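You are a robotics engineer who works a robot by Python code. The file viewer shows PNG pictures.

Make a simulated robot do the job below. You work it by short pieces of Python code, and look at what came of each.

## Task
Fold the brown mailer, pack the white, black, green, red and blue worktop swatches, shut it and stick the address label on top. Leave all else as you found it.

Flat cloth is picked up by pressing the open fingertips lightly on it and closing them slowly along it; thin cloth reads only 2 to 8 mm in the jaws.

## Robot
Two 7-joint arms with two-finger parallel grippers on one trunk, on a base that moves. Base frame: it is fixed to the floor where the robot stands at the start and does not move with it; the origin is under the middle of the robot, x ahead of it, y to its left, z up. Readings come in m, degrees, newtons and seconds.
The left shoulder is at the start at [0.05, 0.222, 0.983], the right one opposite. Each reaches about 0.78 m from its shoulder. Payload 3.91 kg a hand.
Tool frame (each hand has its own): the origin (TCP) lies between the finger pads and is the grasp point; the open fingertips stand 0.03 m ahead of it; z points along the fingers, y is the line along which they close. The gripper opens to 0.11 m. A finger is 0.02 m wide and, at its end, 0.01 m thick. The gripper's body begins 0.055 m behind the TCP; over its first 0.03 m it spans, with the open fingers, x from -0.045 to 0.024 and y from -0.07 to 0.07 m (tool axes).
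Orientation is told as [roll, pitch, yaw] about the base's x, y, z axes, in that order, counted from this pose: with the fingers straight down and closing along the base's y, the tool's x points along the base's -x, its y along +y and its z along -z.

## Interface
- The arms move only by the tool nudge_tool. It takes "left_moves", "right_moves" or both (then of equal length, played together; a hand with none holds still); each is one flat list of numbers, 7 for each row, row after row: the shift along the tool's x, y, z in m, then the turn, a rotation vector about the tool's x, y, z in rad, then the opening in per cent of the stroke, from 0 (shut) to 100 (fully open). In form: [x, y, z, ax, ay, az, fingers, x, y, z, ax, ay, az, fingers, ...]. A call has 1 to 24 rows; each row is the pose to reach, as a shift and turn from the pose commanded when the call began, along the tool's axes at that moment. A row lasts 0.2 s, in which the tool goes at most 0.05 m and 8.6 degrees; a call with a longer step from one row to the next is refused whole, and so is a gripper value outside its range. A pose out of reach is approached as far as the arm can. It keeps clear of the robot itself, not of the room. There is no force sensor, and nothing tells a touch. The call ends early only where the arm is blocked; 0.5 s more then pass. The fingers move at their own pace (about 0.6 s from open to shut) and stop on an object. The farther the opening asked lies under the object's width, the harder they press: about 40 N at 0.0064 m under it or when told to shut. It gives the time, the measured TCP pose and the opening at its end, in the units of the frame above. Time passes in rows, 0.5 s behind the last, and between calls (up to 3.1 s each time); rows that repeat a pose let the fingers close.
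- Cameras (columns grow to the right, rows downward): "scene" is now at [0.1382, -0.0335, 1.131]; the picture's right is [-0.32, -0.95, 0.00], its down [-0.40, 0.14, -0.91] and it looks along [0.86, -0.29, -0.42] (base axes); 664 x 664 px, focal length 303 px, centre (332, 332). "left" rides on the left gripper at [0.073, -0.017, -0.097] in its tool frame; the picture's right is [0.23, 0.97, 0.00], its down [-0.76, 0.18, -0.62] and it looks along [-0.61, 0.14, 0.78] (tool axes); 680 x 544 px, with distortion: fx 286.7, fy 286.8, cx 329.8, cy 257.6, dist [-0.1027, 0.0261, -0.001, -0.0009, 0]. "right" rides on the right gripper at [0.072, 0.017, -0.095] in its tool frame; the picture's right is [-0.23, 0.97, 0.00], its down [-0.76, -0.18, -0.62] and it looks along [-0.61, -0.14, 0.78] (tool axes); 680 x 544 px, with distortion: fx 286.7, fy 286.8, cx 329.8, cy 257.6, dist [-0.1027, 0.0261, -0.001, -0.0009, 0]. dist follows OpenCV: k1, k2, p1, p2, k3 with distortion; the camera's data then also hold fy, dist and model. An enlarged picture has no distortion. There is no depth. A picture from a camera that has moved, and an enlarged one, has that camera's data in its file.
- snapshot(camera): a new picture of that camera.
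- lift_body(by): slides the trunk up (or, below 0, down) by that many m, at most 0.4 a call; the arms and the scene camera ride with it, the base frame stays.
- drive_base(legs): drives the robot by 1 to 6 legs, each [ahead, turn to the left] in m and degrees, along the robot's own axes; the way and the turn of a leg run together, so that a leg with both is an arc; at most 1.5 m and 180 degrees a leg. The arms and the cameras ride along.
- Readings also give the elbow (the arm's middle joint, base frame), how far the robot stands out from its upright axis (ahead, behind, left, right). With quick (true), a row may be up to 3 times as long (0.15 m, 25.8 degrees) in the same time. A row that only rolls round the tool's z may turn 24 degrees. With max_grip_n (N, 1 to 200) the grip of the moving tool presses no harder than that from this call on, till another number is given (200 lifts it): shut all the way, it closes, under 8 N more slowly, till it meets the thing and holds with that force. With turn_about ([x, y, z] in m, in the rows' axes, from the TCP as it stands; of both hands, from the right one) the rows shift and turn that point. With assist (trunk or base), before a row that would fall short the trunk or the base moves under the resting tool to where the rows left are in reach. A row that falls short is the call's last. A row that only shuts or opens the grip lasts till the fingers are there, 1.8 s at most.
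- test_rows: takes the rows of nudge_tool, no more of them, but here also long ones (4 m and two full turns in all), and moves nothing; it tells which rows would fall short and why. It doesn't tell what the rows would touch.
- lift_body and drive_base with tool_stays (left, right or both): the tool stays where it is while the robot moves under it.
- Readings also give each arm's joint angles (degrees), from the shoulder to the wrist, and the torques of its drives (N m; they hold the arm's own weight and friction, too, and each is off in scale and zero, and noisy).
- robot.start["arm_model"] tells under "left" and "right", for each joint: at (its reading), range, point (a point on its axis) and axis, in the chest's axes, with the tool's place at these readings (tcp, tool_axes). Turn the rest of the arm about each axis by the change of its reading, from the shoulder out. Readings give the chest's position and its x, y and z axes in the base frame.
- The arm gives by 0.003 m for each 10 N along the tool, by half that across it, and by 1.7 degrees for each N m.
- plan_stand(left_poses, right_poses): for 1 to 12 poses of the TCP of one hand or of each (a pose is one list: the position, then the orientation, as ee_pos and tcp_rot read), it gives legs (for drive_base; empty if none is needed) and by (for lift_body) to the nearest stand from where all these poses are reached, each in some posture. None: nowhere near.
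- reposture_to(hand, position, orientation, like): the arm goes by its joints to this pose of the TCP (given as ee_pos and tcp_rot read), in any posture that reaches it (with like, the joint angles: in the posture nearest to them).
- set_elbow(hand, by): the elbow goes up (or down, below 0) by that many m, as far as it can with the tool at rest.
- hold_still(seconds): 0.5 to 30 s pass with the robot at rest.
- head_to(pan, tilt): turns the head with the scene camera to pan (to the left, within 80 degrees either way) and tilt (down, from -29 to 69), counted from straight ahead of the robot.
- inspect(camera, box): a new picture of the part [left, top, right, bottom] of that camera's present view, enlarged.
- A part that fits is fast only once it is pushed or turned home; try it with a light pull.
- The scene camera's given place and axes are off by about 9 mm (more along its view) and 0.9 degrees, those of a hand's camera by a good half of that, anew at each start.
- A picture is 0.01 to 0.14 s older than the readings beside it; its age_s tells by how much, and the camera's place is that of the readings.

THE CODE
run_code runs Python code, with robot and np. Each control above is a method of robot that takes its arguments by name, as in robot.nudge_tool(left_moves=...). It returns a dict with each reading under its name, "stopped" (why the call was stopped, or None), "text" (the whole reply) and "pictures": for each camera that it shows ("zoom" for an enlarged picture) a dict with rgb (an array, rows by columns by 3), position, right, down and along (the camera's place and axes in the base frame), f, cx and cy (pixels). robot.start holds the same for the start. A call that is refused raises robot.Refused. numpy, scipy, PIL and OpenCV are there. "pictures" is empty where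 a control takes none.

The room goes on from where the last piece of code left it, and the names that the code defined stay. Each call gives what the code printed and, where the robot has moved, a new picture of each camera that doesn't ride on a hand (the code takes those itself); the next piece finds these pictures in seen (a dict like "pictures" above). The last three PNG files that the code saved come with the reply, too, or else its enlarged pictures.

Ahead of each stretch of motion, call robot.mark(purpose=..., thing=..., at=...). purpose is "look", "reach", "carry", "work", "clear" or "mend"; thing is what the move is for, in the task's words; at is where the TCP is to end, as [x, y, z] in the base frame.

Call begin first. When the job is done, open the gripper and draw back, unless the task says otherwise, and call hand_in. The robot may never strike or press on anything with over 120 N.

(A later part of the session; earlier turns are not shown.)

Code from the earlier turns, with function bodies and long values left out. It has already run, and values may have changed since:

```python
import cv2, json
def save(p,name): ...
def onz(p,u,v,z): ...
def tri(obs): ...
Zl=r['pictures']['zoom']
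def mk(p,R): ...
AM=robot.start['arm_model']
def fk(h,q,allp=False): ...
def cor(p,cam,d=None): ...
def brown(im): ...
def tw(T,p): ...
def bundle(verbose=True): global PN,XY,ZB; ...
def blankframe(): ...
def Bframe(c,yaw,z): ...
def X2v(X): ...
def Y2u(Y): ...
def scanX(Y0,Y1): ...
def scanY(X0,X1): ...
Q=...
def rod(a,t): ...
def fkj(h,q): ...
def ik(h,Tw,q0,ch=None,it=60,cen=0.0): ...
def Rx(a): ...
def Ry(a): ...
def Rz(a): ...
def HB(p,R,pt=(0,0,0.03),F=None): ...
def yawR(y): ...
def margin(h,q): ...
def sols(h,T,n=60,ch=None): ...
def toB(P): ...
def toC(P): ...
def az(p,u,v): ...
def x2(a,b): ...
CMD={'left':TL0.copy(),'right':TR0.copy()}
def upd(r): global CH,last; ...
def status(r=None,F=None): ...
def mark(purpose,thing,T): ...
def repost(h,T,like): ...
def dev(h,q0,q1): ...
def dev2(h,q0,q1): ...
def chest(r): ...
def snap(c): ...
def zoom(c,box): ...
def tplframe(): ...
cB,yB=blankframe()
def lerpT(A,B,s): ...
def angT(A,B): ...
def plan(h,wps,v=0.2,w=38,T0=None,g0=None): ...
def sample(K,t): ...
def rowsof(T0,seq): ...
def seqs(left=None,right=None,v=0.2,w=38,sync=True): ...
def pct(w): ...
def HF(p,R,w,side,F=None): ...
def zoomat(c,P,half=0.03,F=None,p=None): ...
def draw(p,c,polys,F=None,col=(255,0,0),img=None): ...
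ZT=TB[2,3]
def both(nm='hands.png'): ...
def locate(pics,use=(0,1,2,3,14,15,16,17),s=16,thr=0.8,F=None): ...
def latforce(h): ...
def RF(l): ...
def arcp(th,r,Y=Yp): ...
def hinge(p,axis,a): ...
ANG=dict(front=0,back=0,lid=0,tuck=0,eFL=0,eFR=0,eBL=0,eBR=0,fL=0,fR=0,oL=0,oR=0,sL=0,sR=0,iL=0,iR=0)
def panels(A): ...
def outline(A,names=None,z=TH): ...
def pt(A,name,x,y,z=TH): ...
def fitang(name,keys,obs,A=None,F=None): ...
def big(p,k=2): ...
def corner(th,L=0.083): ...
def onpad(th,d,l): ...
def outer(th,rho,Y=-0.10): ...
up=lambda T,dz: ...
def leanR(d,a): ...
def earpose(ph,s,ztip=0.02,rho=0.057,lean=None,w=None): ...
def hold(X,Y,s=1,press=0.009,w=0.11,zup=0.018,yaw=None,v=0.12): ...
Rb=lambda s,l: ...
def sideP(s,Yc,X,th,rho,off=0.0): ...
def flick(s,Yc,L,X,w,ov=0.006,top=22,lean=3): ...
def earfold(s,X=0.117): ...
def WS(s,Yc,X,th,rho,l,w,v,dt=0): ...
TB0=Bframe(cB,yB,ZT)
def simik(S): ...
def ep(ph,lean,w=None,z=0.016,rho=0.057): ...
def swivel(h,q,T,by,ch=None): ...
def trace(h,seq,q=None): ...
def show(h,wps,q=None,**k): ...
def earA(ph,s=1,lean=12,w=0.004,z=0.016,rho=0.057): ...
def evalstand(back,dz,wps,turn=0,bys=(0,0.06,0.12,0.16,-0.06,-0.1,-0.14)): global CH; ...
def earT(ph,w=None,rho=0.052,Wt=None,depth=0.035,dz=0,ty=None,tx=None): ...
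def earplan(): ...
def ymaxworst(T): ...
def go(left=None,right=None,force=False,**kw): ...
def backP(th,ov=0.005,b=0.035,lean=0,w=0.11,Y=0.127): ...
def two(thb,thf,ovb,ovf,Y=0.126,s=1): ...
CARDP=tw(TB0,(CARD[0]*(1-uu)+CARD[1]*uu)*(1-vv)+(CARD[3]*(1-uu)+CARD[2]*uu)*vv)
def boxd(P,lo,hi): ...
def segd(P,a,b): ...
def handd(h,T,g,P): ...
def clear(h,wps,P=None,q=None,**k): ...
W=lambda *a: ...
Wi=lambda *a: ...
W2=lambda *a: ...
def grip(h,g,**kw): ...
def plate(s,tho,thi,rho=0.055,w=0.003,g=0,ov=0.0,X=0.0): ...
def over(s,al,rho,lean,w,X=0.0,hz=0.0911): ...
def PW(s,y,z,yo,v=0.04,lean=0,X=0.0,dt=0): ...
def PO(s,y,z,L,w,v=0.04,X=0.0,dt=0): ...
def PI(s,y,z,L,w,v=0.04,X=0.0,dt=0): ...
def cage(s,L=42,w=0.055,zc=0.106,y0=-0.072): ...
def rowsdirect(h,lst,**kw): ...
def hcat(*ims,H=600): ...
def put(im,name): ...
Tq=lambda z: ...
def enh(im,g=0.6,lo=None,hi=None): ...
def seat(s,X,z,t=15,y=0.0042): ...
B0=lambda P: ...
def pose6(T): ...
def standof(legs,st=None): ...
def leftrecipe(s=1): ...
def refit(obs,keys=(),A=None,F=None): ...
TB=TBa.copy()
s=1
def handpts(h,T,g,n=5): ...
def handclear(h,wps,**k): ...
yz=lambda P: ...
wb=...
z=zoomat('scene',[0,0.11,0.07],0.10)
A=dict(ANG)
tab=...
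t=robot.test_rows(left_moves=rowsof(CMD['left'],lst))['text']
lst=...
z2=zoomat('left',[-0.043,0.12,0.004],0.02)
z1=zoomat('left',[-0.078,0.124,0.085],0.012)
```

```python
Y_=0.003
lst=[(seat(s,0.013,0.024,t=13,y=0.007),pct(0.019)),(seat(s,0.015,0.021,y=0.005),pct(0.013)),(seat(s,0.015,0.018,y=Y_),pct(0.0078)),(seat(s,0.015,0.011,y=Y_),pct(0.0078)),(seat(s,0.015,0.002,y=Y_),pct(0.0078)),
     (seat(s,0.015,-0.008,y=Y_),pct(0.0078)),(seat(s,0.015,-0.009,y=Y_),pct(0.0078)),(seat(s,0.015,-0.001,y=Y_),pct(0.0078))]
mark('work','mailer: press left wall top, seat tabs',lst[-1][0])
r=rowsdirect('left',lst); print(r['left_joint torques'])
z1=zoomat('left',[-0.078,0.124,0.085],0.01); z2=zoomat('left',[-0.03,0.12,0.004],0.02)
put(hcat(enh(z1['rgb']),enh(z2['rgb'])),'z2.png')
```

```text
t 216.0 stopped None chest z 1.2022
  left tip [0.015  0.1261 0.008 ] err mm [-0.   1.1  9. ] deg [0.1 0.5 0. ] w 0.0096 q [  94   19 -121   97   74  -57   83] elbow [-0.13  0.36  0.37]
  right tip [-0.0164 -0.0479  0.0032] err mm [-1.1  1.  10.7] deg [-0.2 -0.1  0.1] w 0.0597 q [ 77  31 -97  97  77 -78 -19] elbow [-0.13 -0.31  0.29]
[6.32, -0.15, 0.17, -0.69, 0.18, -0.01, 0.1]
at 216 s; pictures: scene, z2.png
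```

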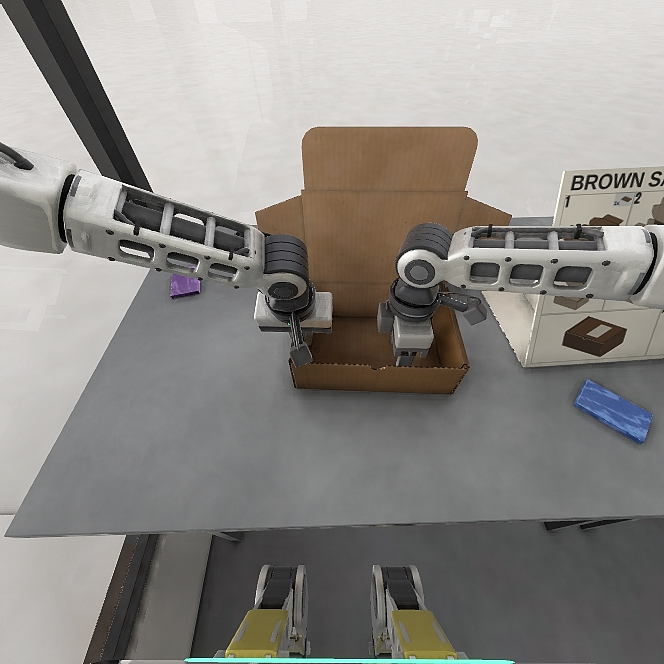

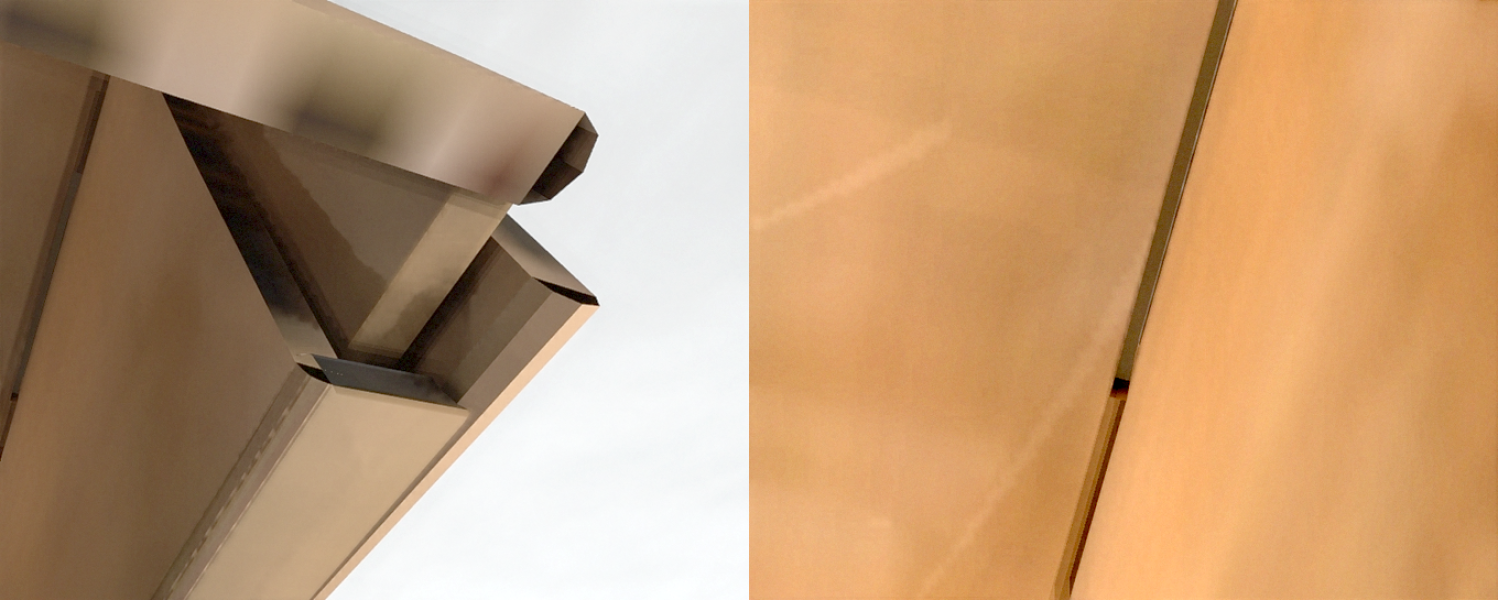

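```python
lst=[(seat(s,0.015,-0.005,y=Y_),pct(0.0078)),(seat(s,0.015,-0.005,y=0.004),pct(0.013)),(seat(s,0.015,0.002,y=0.0065),pct(0.020)),(seat(s,0.014,0.013,y=0.008),pct(0.024)),(seat(s,0.010,0.028,y=0.008,t=10),pct(0.024))]
mark('work','mailer: check left tabs',lst[-1][0])
r=rowsdirect('left',lst)
z2=zoomat('left',[-0.043,0.12,0.004],0.02); z1=zoomat('left',[-0.078,0.124,0.085],0.012)
put(hcat(enh(z2['rgb']),enh(z1['rgb'])),'z2.png'); a,b=both()
```

```text
t 217.7 stopped None chest z 1.2012
  left tip [0.0098 0.1213 0.0293] err mm [-0.2  1.3  1.3] deg [-0.   0.2  0.3] w 0.0241 q [  96   19 -118   96   83  -61   77] elbow [-0.12  0.36  0.37]
  right tip [-0.0164 -0.048   0.0031] err mm [-1.   1.  10.6] deg [-0.3  0.   0.1] w 0.0597 q [ 77  31 -97  97  77 -78 -19] elbow [-0.13 -0.31  0.29]
at 218 s; pictures: scene, z2.png, hands.png
```

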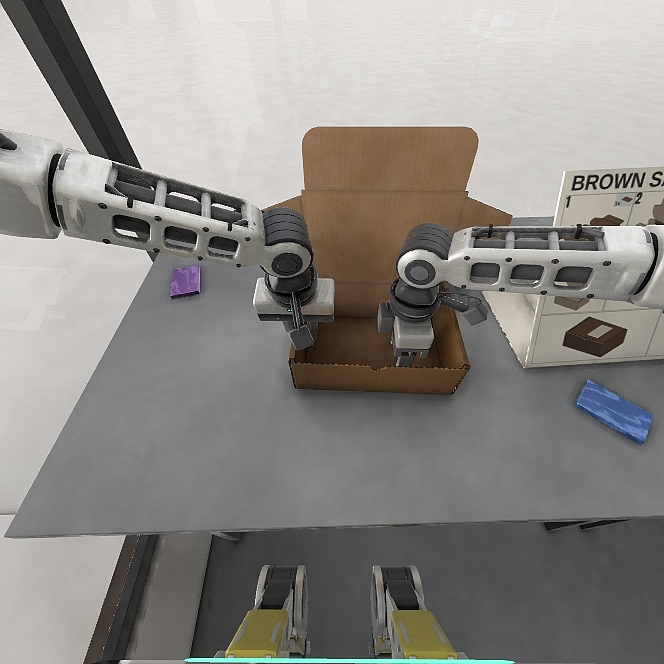

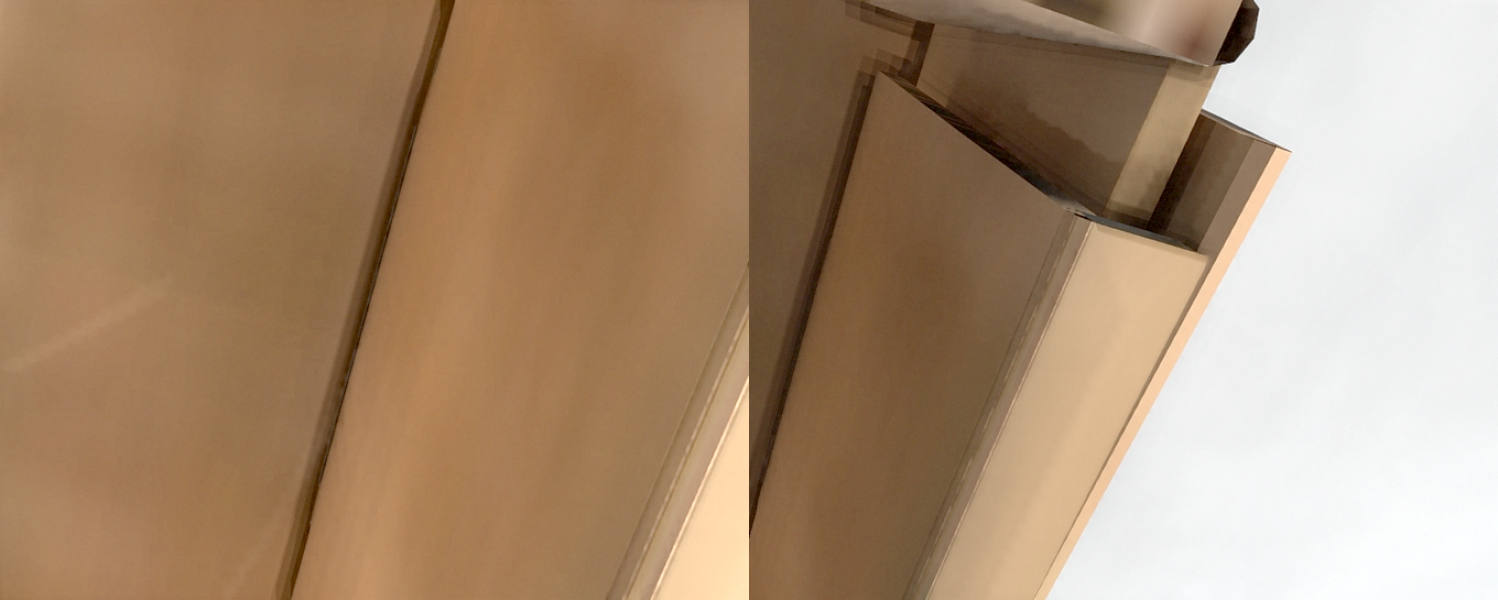

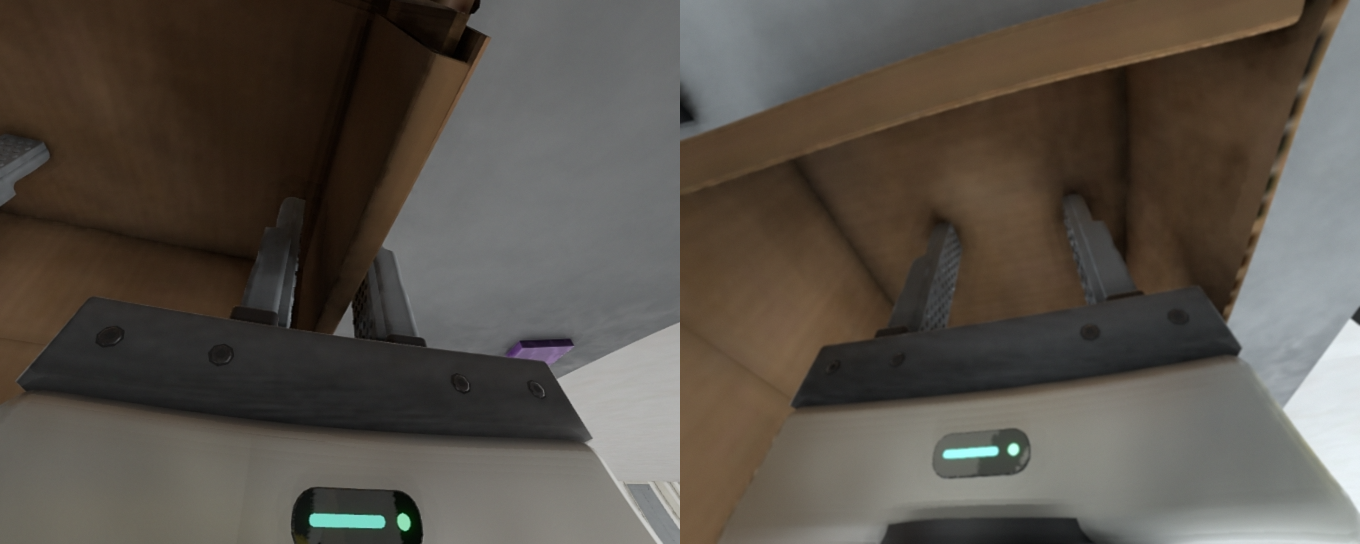

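```python
ANG.update(oL=90,sL=88,iL=92,eFL=90,eBL=90)
robot.mark(purpose='look',thing='worktop swatches',at=[round(float(x),3) for x in CMD['right'][:3,3]])
r=robot.head_to(pan=-52,tilt=42); upd(r)
sc=snap('scene'); S_R=sc
```

```text
at 219 s; pictures: scene
```

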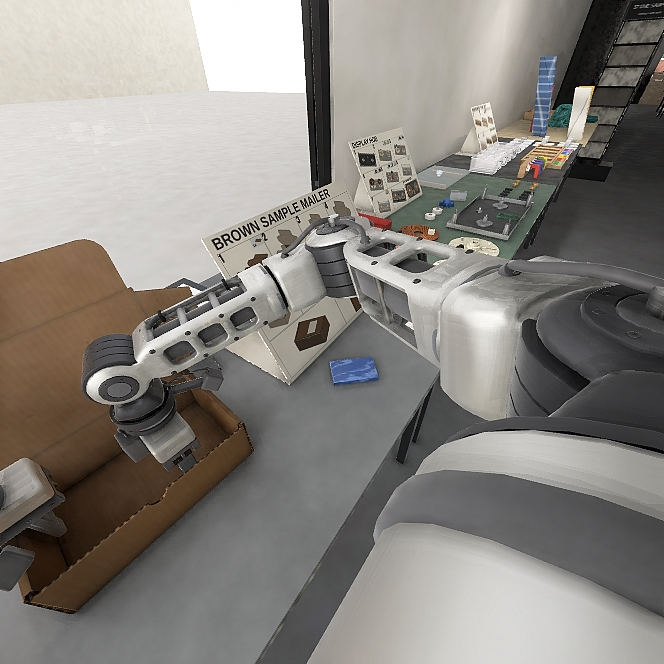

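```python
zb=zoom('scene',[315,335,395,405]); save(zb,'zb.png')
for h in('left','right'): print(h,np.array(AM[h]['range']).round(0).tolist())
print(CARDP.shape, B0(CARDP).min(0).round(3),B0(CARDP).max(0).round(3))
print(fkj('right',Q['right'])[2].round(3))
zc=zoom('scene',[190,170,390,400]); save(zc,'zc.png')
```

```text
left [[-66.0, 170.0], [-23.0, 147.0], [-147.0, 147.0], [2.0, 144.0], [-164.0, 164.0], [-115.0, 115.0], [-172.0, 172.0]]
right [[-66.0, 170.0], [-23.0, 147.0], [-147.0, 147.0], [2.0, 144.0], [-164.0, 164.0], [-115.0, 115.0], [-172.0, 172.0]]
(1000, 3) [ 0.007 -0.816  0.   ] [ 0.187 -0.381  0.266]
[[ 0.05  -0.158  0.   ]
 [ 0.05  -0.222  0.   ]
 [ 0.125 -0.268 -0.017]
 [ 0.308 -0.359 -0.063]
 [ 0.359 -0.284 -0.087]
 [ 0.431 -0.106 -0.13 ]
 [ 0.43  -0.107 -0.185]]
at 219 s; pictures: zb.png, zc.png
```

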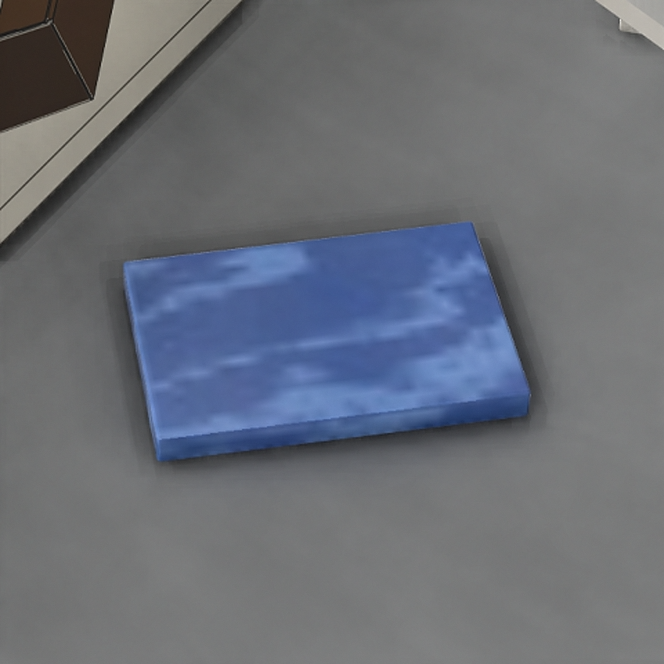

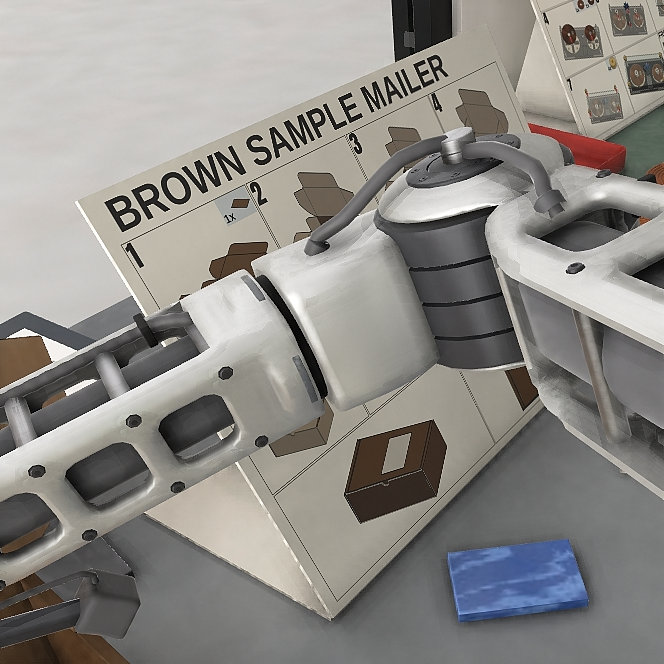

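```python
pc=cor(zb,'scene')
bot=B0(np.array([onz(pc,u,v,ZT) for u,v in [(158,461),(528,414)]])); print('bottom',bot.round(4))
for th in (0.008,0.010,0.012):
    P=B0(np.array([onz(pc,u,v,ZT+th) for u,v in [(157,440),(530,394),(473,223),(123,262)]])); print(th,P[:,:2].round(4).tolist(),np.linalg.norm(P-np.roll(P,1,0),axis=1).round(4))
def chestat(X,Y,hd,z): return TB0@mk([X,Y,z],Rz(hd))
def family(h,T,ch,n=60,seed=0):
    rg=np.array(AM[h]['range']); rs=np.random.RandomState(seed); out=[]
    for i in range(n):
        q0=rg[:,0]+(rg[:,1]-rg[:,0])*rs.uniform(0.15,0.85,7); q0[5]=-abs(q0[5])
        q,e=ik(h,T,q0,ch=ch,it=40)
        if e<1e-3: out.append(q)
    return out
def cardclear(h,q,ch,g=70):
    E,J,P=fkj(h,q); J=tw(ch,P); T=ch@E; d=handd(h,T,g,CARDP); d['fore']=segd(CARDP,J[3],J[5]).min()-0.04; d['upper']=segd(CARDP,J[1],J[3]).min()-0.055
    return d,B0(J[3])[0]
import time; t0=time.time()
red=np.array([0.293,-0.562,0.002]); green=np.array([0.338,-0.688,0.002])
for st in [(-0.40,-0.60,90),(-0.40,-0.52,60),(-0.40,-0.45,45)]:
    ch=chestat(*st,0.385)
    for nm,p,yw in(('red',red,105),('green',green,93)):
        T=HB(p,yawR(yw),F=TB0); best=[]
        for q in family('right',T,ch,40):
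            d,E=cardclear('right',q,ch); best.append((min(d.values()),margin('right',q),q,E))
        best.sort(key=lambda x:-x[0]); best=[b_ for b_ in best if b_[1]>4]
        print(st,nm,len(best),[(round(b_[0],3),round(b_[1]),b_[2].round().astype(int).tolist(),b_[3].round(2).tolist()) for b_ in best[:2]])
print(time.time()-t0)
```

```text
bottom [[-0.0616 -0.4445  0.    ]
 [-0.1221 -0.5106  0.    ]]
0.008 [[-0.0617, -0.4442], [-0.1222, -0.51], [-0.0804, -0.5489], [-0.0192, -0.4832]] [0.0577 0.0894 0.0571 0.0897]
0.01 [[-0.0627, -0.4429], [-0.123, -0.5084], [-0.0814, -0.5472], [-0.0205, -0.4818]] [0.0574 0.089  0.0569 0.0893]
0.012 [[-0.0638, -0.4416], [-0.1238, -0.5069], [-0.0823, -0.5454], [-0.0217, -0.4804]] [0.0572 0.0886 0.0566 0.0889]
(-0.4, -0.6, 90) red 29 [(np.float64(0.028), 41, [-6, 106, -89, 72, 9, 35, 68], [0.11, -0.54, 0.45]), (np.float64(0.028), 5, [-21, 106, -80, 72, -159, -36, -120], [0.11, -0.52, 0.44])]
(-0.4, -0.6, 90) green 20 [(np.float64(0.014), 41, [124, 91, 106, 44, 49, 57, 55], [0.12, -0.57, 0.37]), (np.float64(0.014), 33, [137, 91, 93, 44, 50, 57, 54], [0.12, -0.57, 0.37])]
(-0.4, -0.52, 60) red 27 [(np.float64(0.013), 11, [100, 35, 136, 70, 57, 47, 47], [0.09, -0.48, 0.41]), (np.float64(-0.002), 8, [102, 85, -139, 70, 106, -56, -66], [0.09, -0.7, 0.38])]
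(-0.4, -0.52, 60) green 28 [(np.float64(0.008), 12, [86, 53, 135, 46, 60, 60, 55], [0.11, -0.57, 0.36]), (np.float64(0.003), 15, [84, 86, -132, 46, 128, -57, -85], [0.09, -0.71, 0.37])]
(-0.4, -0.45, 45) red 25 [(np.float64(0.0), 12, [94, 23, 135, 60, 59, 53, 49], [0.07, -0.47, 0.39]), (np.float64(-0.021), 30, [83, 16, 117, 60, -97, -65, -136], [0.06, -0.44, 0.34])]
(-0.4, -0.45, 45) green 26 [(np.float64(-0.019), 22, [73, 64, -125, 24, 136, -65, -96], [0.07, -0.66, 0.33]), (np.float64(-0.021), 14, [75, 46, 133, 24, 63, 68, 64], [0.08, -0.6, 0.32])]
3.787424087524414
at 219 s; pictures: none, as the robot has not moved
```

```python
BLUE=np.array([[-0.0617,-0.4442],[-0.1222,-0.51],[-0.0804,-0.5489],[-0.0192,-0.4832]])
pc=cor(S_R,'scene')
print('legs',B0(np.array([onz(pc,u,v,0) for u,v in [(400,463),(414,444)]])).round(3))
print('edge',B0(np.array([onz(pc,u,v,ZT) for u,v in [(255,663),(340,523),(400,432),(438,374)]])).round(3))
zt=zoom('scene',[360,350,480,480]); save(zt,'zt.png')
for X in (0.36,0.38,0.40,0.43,0.46,0.5):
    T=HB([X,-0.688,0.001],yawR(90),F=TB0)
    r_=robot.plan_stand(right_poses=[pose6(T)])
    if r_.get('legs'):
        x,y,h=standof(r_['legs']); print(X,r_['legs'],r_['by'],B0([x,y,ZT])[0,:2].round(3),round(h-yB,1))
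    else: print(X,r_['text'])
```

```text
legs [[-0.123 -0.818 -0.85 ]
 [-0.128 -0.937 -0.85 ]]
edge [[-0.228 -0.107  0.   ]
 [-0.217 -0.265  0.   ]
 [-0.212 -0.436 -0.   ]
 [-0.207 -0.598 -0.   ]]
0.36 [[0.0, -90.0], [0.525, 0.0], [0.0, 180.0]] -0.1 [-0.402 -0.6  ] 90.7
0.38 legs: None
by: None
0.4 legs: None
by: None
0.43 legs: None
by: None
0.46 legs: None
by: None
0.5 legs: None
by: None
at 219 s; pictures: scene, zt.png
```

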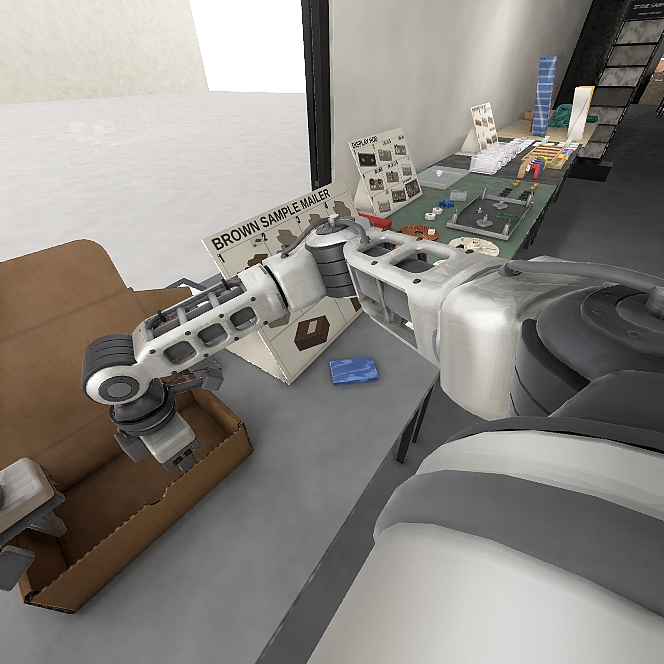

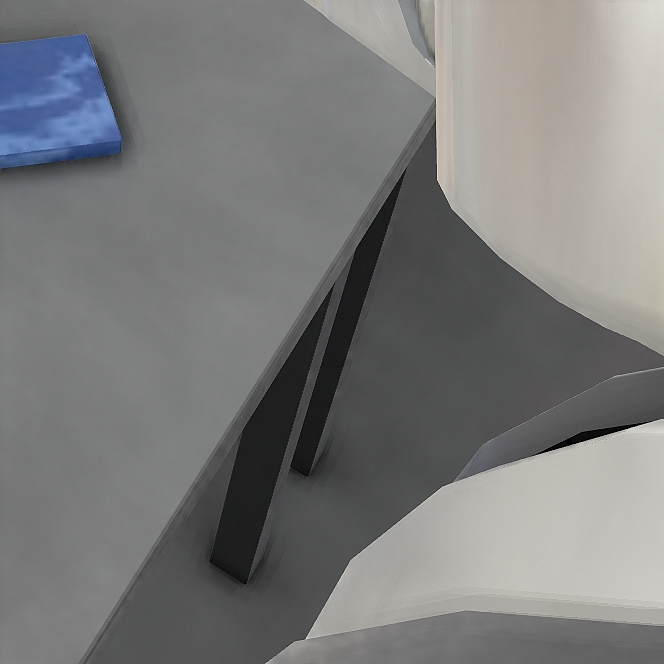

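```python
s=1
Tg=seat(s,0.010,0.029,t=10,y=0.003)
TBn=TB0@mk([-0.01,-0.045,0],Rz(0)); D=TBn@np.linalg.inv(TB)
Lw=[(seat(s,0.010,0.029,t=10,y=0.004),pct(0.016),0.05,0.4),(Tg,pct(0.005),0.05,0.5),(Tg,None,0.05,0.5),(D@Tg,None,0.10)]
Rc=CMD['right'].copy()
H0=lambda p,R: HB(p,R,F=TB0)
Rw=[(up(Rc,0.02),None,0.06),(HB([-0.015,-0.05,0.115],yawR(88)),None,0.16),(H0([-0.06,-0.33,0.135],yawR(50)),pct(0.08),0.2),(H0([-0.115,-0.55,0.135],yawR(0)),None,0.2),(H0([-0.104,-0.68,0.12],yawR(-25)),None,0.2)]
for h,w_ in(('left',Lw),('right',Rw)):
    K=plan(h,w_,0.2,40); print(h,[round(k[0],2) for k in K])
show('right',Rw); clear('right',Rw); print([round(ymaxworst(w[0]),3) for w in Lw])
go(left=Lw,right=Rw,sync=False,w=40,test=True)
```

```text
left [0, 0.4, 0.9, 1.4, np.float64(2.43)]
right [0, np.float64(0.33), np.float64(0.97), np.float64(1.89), np.float64(3.14), np.float64(3.79)]
right n 20 worst 0.0000 margin 16 [ 88. 100. -91.  86.  90. -88.  12.] elbow [-0.4  -0.6   0.29] [-0.09 -0.43  0.35]
right {'fing': 0.087, 'body': 0.105, 'cam': 0.124, 'wrist': 0.155, 'fore': 0.13, 'upper': 0.174}
[np.float64(0.255), np.float64(0.255), np.float64(0.255), np.float64(0.343)]
rows 19
 ik left worst 0.0000 margin 22 [ 101.   38. -125.  116.   74.  -59.   81.] elbow [-0.12  0.23  0.37] [-0.08  0.32  0.39]
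 ik right worst 0.0000 margin 16 [ 88. 100. -91.  86.  90. -88.  12.] elbow [-0.4  -0.6   0.29] [-0.09 -0.43  0.35]
every row is in reach
at 219 s; pictures: scene
```

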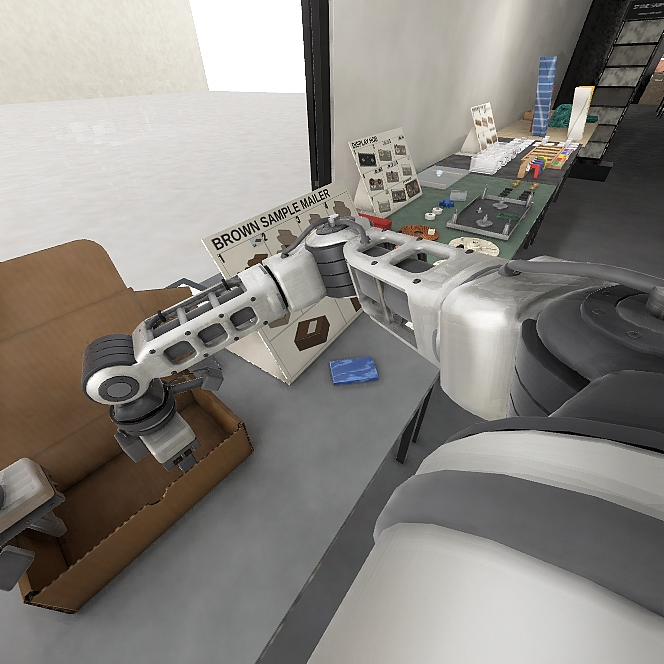

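```python
mark('reach','white worktop swatch (left hand slides the mailer back)',Rw[-1][0])
r=go(left=Lw,right=Rw,sync=False,w=40,quiet=True)
TB=TBn.copy(); status()
a,b=both()
```

```text
t 223.6 stopped None chest z 1.1984
  left tip [0.0111 0.126  0.0297] err mm [1.1 1.  0.7] deg [-0.2  0.4  0.1] w 0.009 q [ 101   38 -125  116   75  -59   81] elbow [-0.11  0.36  0.38]
  right tip [-0.094  -0.6346  0.1229] err mm [-0.   0.4  2.9] deg [-0.2  0.3 -0.1] w 0.0799 q [ 82 100 -85  86  91 -88  12] elbow [-0.37 -0.55  0.36]
at 224 s; pictures: scene, hands.png
```

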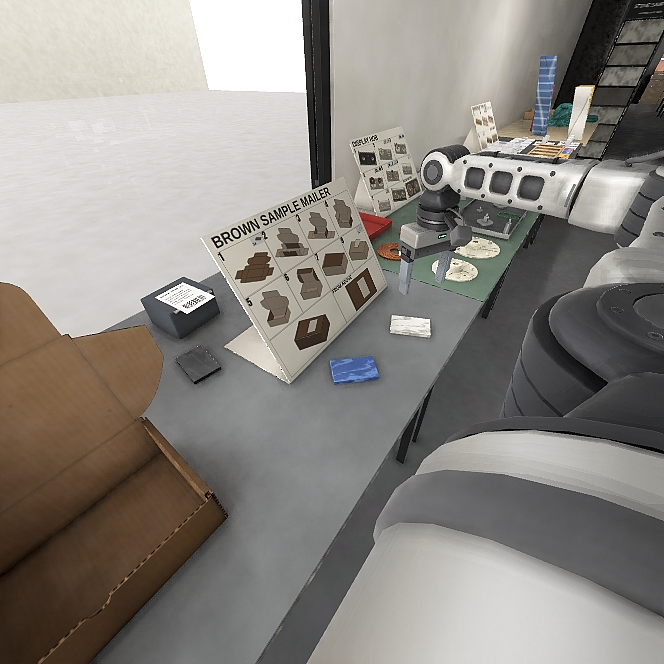

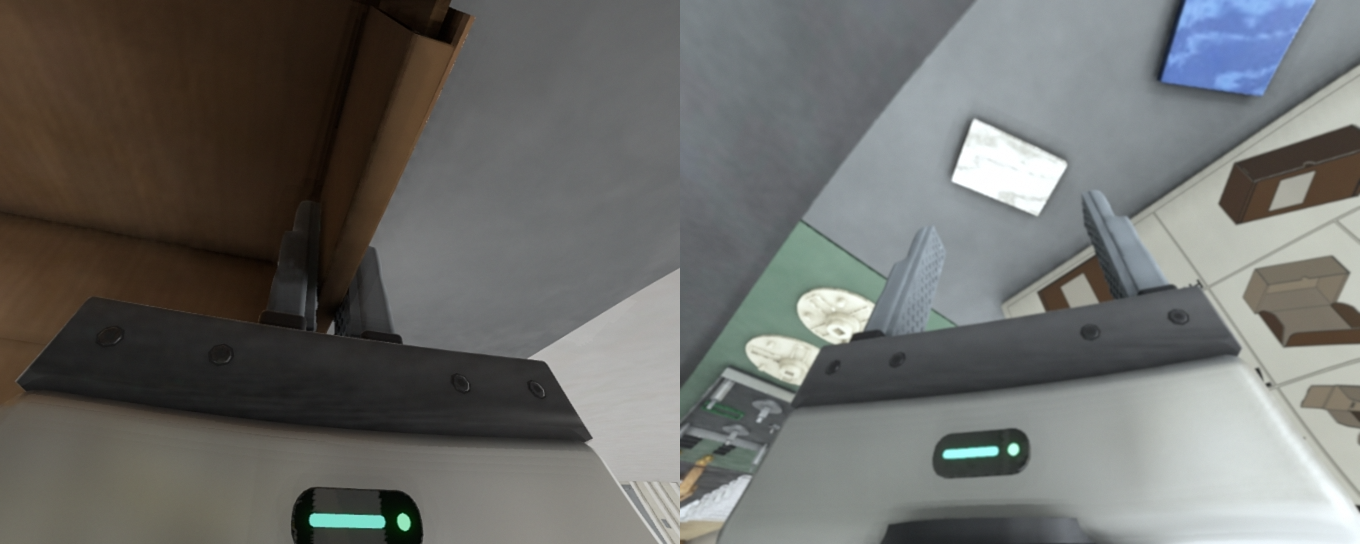

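```python
zw=zoom('right',[255,100,405,225]); zw2=zoom('scene',[380,296,440,356]); zk=zoom('scene',[168,333,228,393]); ZL2=zoom('scene',[130,262,230,352]); zc=zoom('scene',[235,170,395,360])
put(hcat(zw['rgb'],zw2['rgb'],H=545),'zw.png'); put(hcat(zk['rgb'],ZL2['rgb'],H=664),'zk.png'); save(zc,'zc.png'); print(zw['rgb'].shape,zw2['rgb'].shape)
```

```text
(545, 680, 3) (664, 664, 3)
at 224 s; pictures: zw.png, zk.png, zc.png
```

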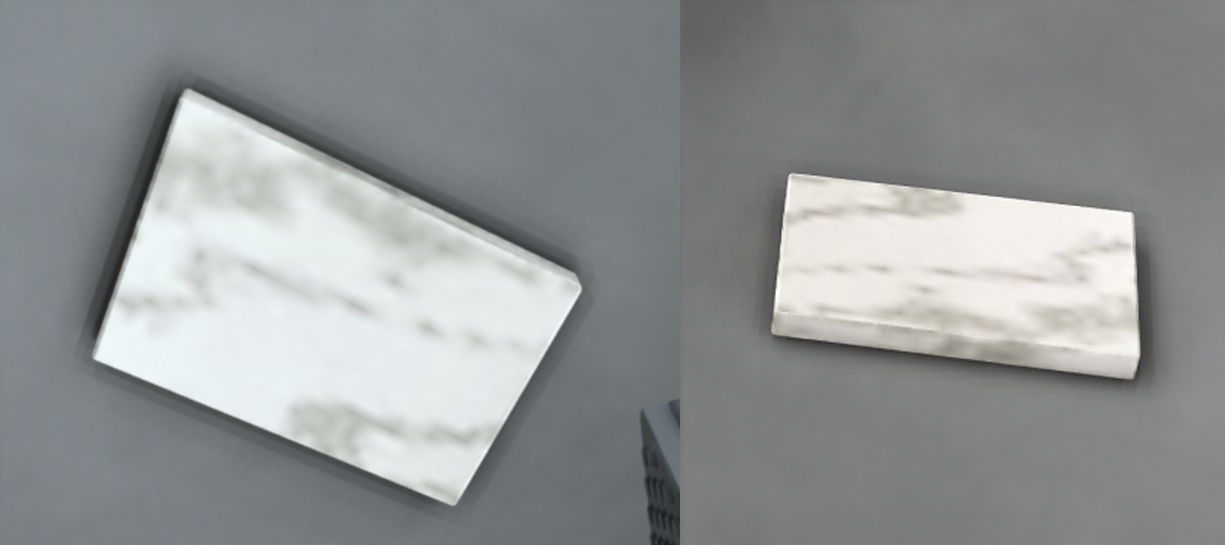

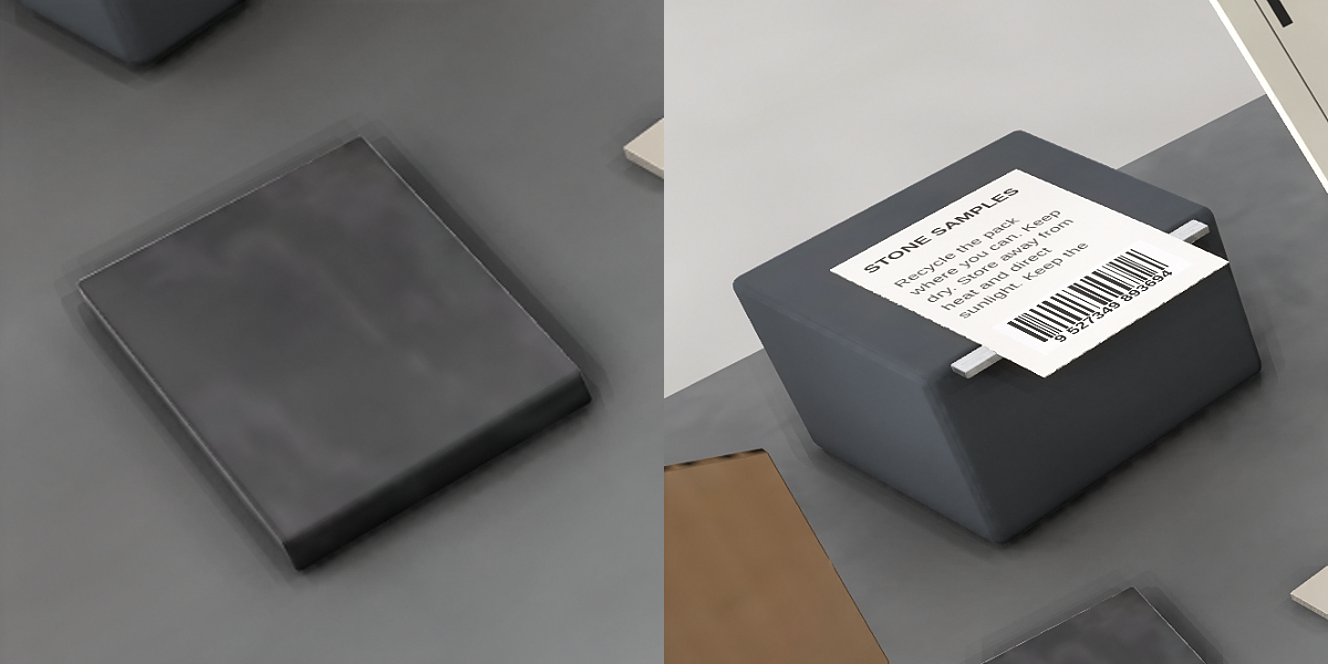

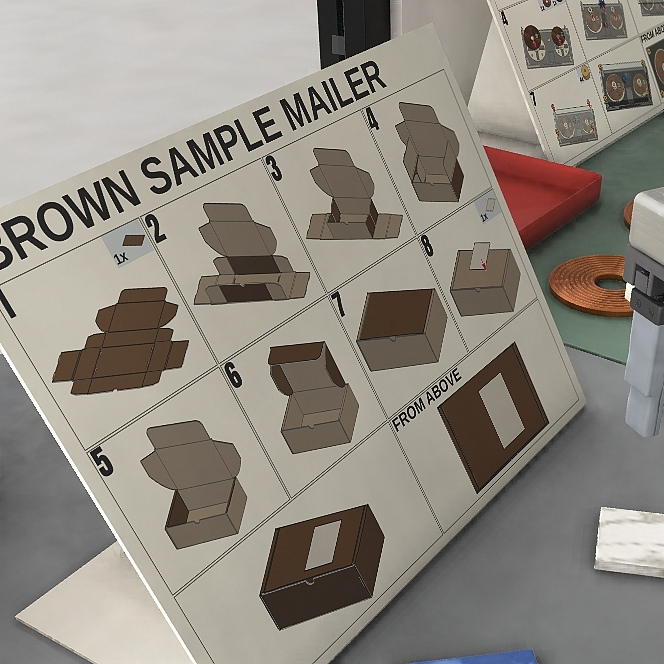

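```python
TH_S=0.0078
def rect(p,c,px,z=TH_S,F=None):
    P=B0(np.array([onz(cor(p,c),u,v,ZT+z) for u,v in px]))[:,:2]; L=np.linalg.norm(np.roll(P,-1,0)-P,axis=1)
    i=0 if L[0]+L[2]>L[1]+L[3] else 1; d=(P[(i+1)%4]-P[i])+(P[(i+2)%4]-P[(i+3)%4]); yw=(np.degrees(np.arctan2(d[1],d[0]))+90)%180-90
    print('centre',P.mean(0).round(4),'long axis',round(yw,1),'sides',L.round(4)); return P.mean(0),yw
k=664/545
W1=rect(zw,'right',[(184,96),(582,288),(455,506),(92,357)])
W2=rect(zw2,'scene',[((u-680)*k,v*k) for u,v in[(789,173),(1134,212),(1140,357),(774,311)]])
K1=rect(zk,'scene',[(78,281),(360,135),(582,372),(285,543)])
K2=rect(Zl,'scene',[(55,462),(193,472),(222,622),(68,609)])
lab=[((153,144),(830-664,270)),((318,133),(1017-664,169)),((431,283),(1228-664,263)),((251,295),(1044-664,378))]
for u1,u2 in lab:
    X,e=tri([(cor(Zl,'scene'),*u1),(cor(ZL2,'scene'),*u2)]); print(B0(X).round(4),e)
```

```text
centre [-0.0922 -0.6902] long axis 27.0 sides [0.0891 0.0577 0.0898 0.0579]
centre [-0.0938 -0.6905] long axis 27.2 sides [0.09   0.0587 0.09   0.058 ]
centre [ 0.1938 -0.3084] long axis -6.9 sides [0.0571 0.0897 0.0575 0.0896]
centre [ 0.1967 -0.3087] long axis -7.4 sides [0.0577 0.0891 0.0589 0.0888]
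[[ 0.3807 -0.3395  0.0753]] [0.0011, 0.0011]
[[ 0.3849 -0.4135  0.0779]] [0.001, 0.001]
[[ 0.2763 -0.4281  0.0739]] [0.0007, 0.0007]
[[ 0.2666 -0.3523  0.0748]] [0.001, 0.001]
at 224 s; pictures: none, as the robot has not moved
```

```python
WS_=0.0575
def pickpath(c,yw,R=None,zh=0.035,wo=0.076):
    R=yawR(yw) if R is None else R
    return [(H0([c[0],c[1],zh],R),pct(wo),0.16),(H0([c[0],c[1],0.008],R),None,0.08),(H0([c[0],c[1],0.0003],R),None,0.03),(H0([c[0],c[1],0.0003],R),pct(WS_-0.005),0.03,0.4)]
cw=np.array([-0.0925,-0.6902]); Pw=pickpath(cw,27)
mark('reach','white worktop swatch',Pw[-1][0])
r=go(right=Pw,w=42)
assert abs(r['right_grip_width']-WS_)<0.003
def placeB(n,Y=-0.04,X=0.005,yw=0): 
    z=0.003+n*TH_S
    return [(HB([X,Y,0.105],yawR(yw)),None,0.15),(HB([X,Y,z+0.014],yawR(yw)),None,0.13),(HB([X,Y,z-0.0005],yawR(yw)),None,0.03)]
Cw=[(H0([cw[0],cw[1],0.03],yawR(27)),None,0.1),(H0([-0.10,-0.58,0.10],yawR(20)),None,0.22),(H0([-0.075,-0.33,0.125],yawR(8)),None,0.25),(HB([-0.005,-0.075,0.122],yawR(0)),None,0.22)]+placeB(0)
show('right',Cw); clear('right',Cw); handclear('right',Cw)
mark('carry','white worktop swatch into the mailer',Cw[-1][0])
r=go(right=Cw,v=0.25)
a,b=both()
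```

```text
t 226.4 stopped None chest z 1.1984
  left tip [0.0112 0.126  0.0297] err mm [1.2 1.  0.7] deg [-0.2  0.4  0.1] w 0.009 q [ 101   38 -125  116   75  -59   81] elbow [-0.11  0.36  0.39]
  right tip [-0.0846 -0.6457  0.0024] err mm [-2.1 -0.5  2.1] deg [-0.4  0.   0. ] w 0.0575 q [ 70  92 -97  76  97 -64 -43] elbow [-0.33 -0.55  0.35]
right n 22 worst 0.0000 margin 13 [ 73.  17. -93.  95.  73. -83.  80.] elbow [-0.38 -0.6   0.26] [-0.06 -0.36  0.36]
right {'fing': 0.103, 'body': 0.117, 'cam': 0.212, 'wrist': 0.148, 'fore': 0.148, 'upper': 0.141}
right {'fing': 0.051, 'body': 0.02, 'cam': 0.06, 'wrist': 0.044, 'fore': 0.05, 'upper': 0.319}
t 231.1 stopped None chest z 1.199
  left tip [0.0112 0.126  0.0297] err mm [1.2 1.  0.7] deg [-0.2  0.4  0.1] w 0.009 q [ 101   38 -125  116   75  -59   81] elbow [-0.11  0.36  0.39]
  right tip [ 0.0048 -0.0389  0.0051] err mm [-0.2  1.1  2.6] deg [-0.4  0.  -0.1] w 0.0575 q [ 72  17 -92  94  72 -84  80] elbow [-0.07 -0.32  0.26]
at 231 s; pictures: scene, hands.png
```

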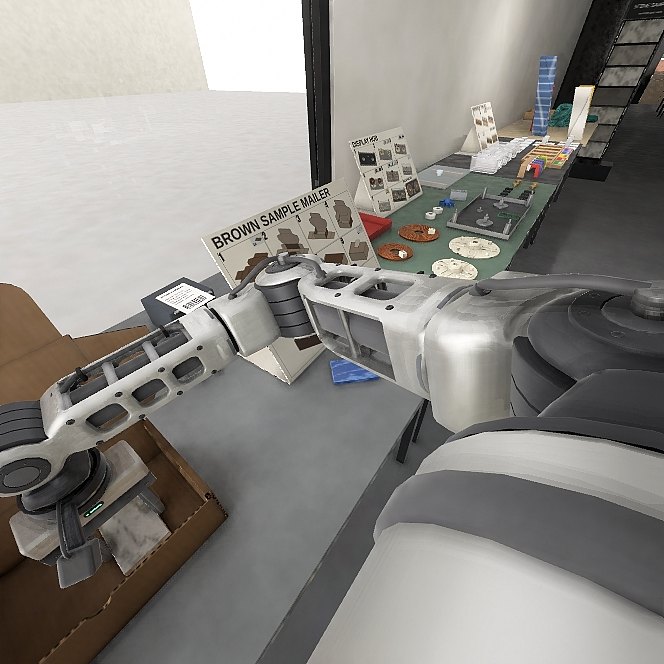

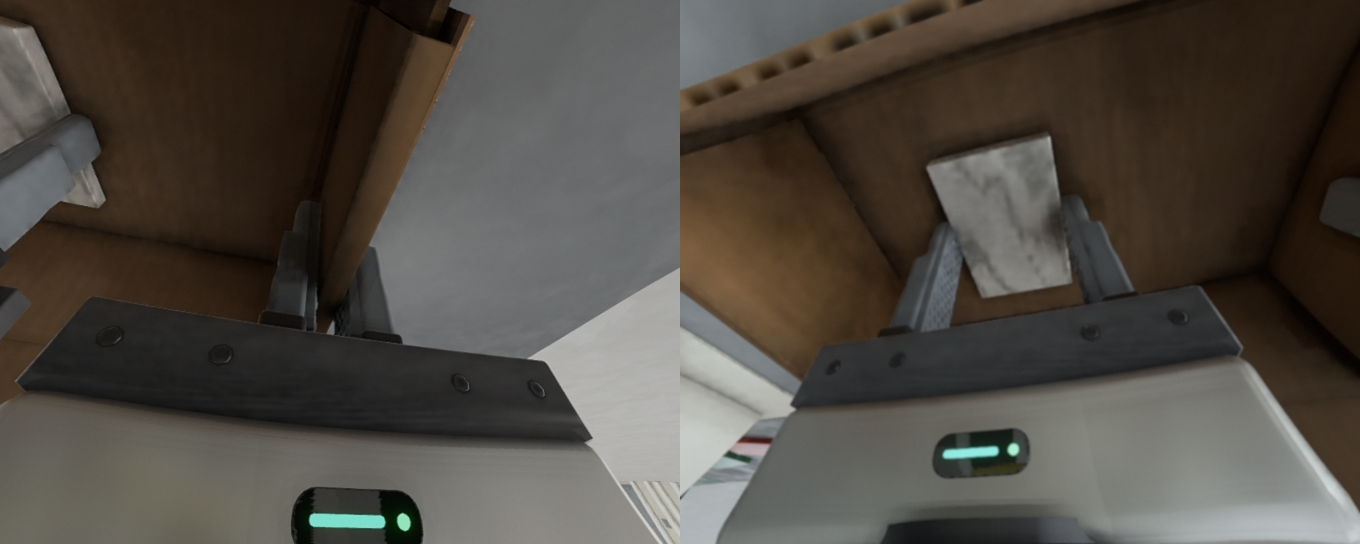

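```python
from matplotlib.path import Path as _Path
```

```text
Traceback (most recent call last):
  File "code127", line 2, in <module>
    from matplotlib.path import Path as _Path
ModuleNotFoundError: No module named 'matplotlib'
at 231 s; pictures: none, as the robot has not moved
```

```python
def cloud(A,names=None,F=None,step=0.008):
    F=TB if F is None else F; out=[]
    for k_,(T,pl) in panels(A).items():
        if names and k_ not in names: continue
        pl=np.array(pl,float); lo,hi=pl.min(0),pl.max(0); c32=pl.astype(np.float32)
        G=[(x,y) for x in np.arange(lo[0],hi[0],step*2) for y in np.arange(lo[1],hi[1],step*2) if cv2.pointPolygonTest(c32,(float(x),float(y)),False)>=0]
        for p_,q_ in zip(pl,np.roll(pl,-1,0)): G+=list(np.linspace(p_,q_,max(2,int(np.linalg.norm(p_-q_)/step)+1)))
        out.append(tw(F@T,np.c_[np.array(G),np.full(len(G),0.0015)]))
    return np.vstack(out)
ANG.update(lid=-4)
LIDP=cloud(ANG,['lid','tuck','fL','fR','back']); BOXP=cloud(ANG,['front','oL','oR','sL','sR','iL','iR'])
ck=np.array([0.195,-0.3085])
rel=[(CMD['right'].copy(),pct(0.072),0.05,0.3),(HB([0.003,-0.042,0.105],yawR(0)),None,0.18)]
Pk=[(H0([0.0,-0.20,0.17],yawR(6)),None,0.2),(H0([0.03,-0.29,0.205],yawR(12)),None,0.2),(H0([0.15,-0.297,0.205],yawR(12)),None,0.2),(H0([0.2,-0.298,0.16],yawR(12)),pct(0.076),0.16),(H0([0.198,-0.302,0.065],yawR(10)),None,0.16)]+pickpath(ck-[0.005,-0.0006],-7,zh=0.03)
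show('right',rel+Pk); clear('right',rel+Pk); clear('right',rel+Pk,P=LIDP); clear('right',rel+Pk,P=BOXP)
go(right=rel+Pk,test=True)
put(draw(big(snap('scene')),'scene',outline(ANG,['lid','tuck','fR','oR','sR','front'],0.0015)),'z.png')
```

```text
right n 26 worst 0.0002 margin 11 [ 74.  24. -83.  45.  79. -80.  29.] elbow [-0.14 -0.5   0.26] [-0.07 -0.36  0.36]
right {'fing': 0.03, 'body': 0.015, 'cam': 0.06, 'wrist': 0.031, 'fore': 0.005, 'upper': 0.14}
right {'fing': 0.006, 'body': 0.036, 'cam': 0.032, 'wrist': 0.04, 'fore': 0.047, 'upper': 0.154}
right {'fing': 0.028, 'body': 0.009, 'cam': 0.032, 'wrist': 0.063, 'fore': 0.097, 'upper': 0.197}
rows 26
 ik right worst 0.0002 margin 11 [ 74.  24. -83.  45.  79. -80.  29.] elbow [-0.14 -0.5   0.26] [-0.07 -0.36  0.36]
every row is in reach
at 231 s; pictures: scene, z.png
```

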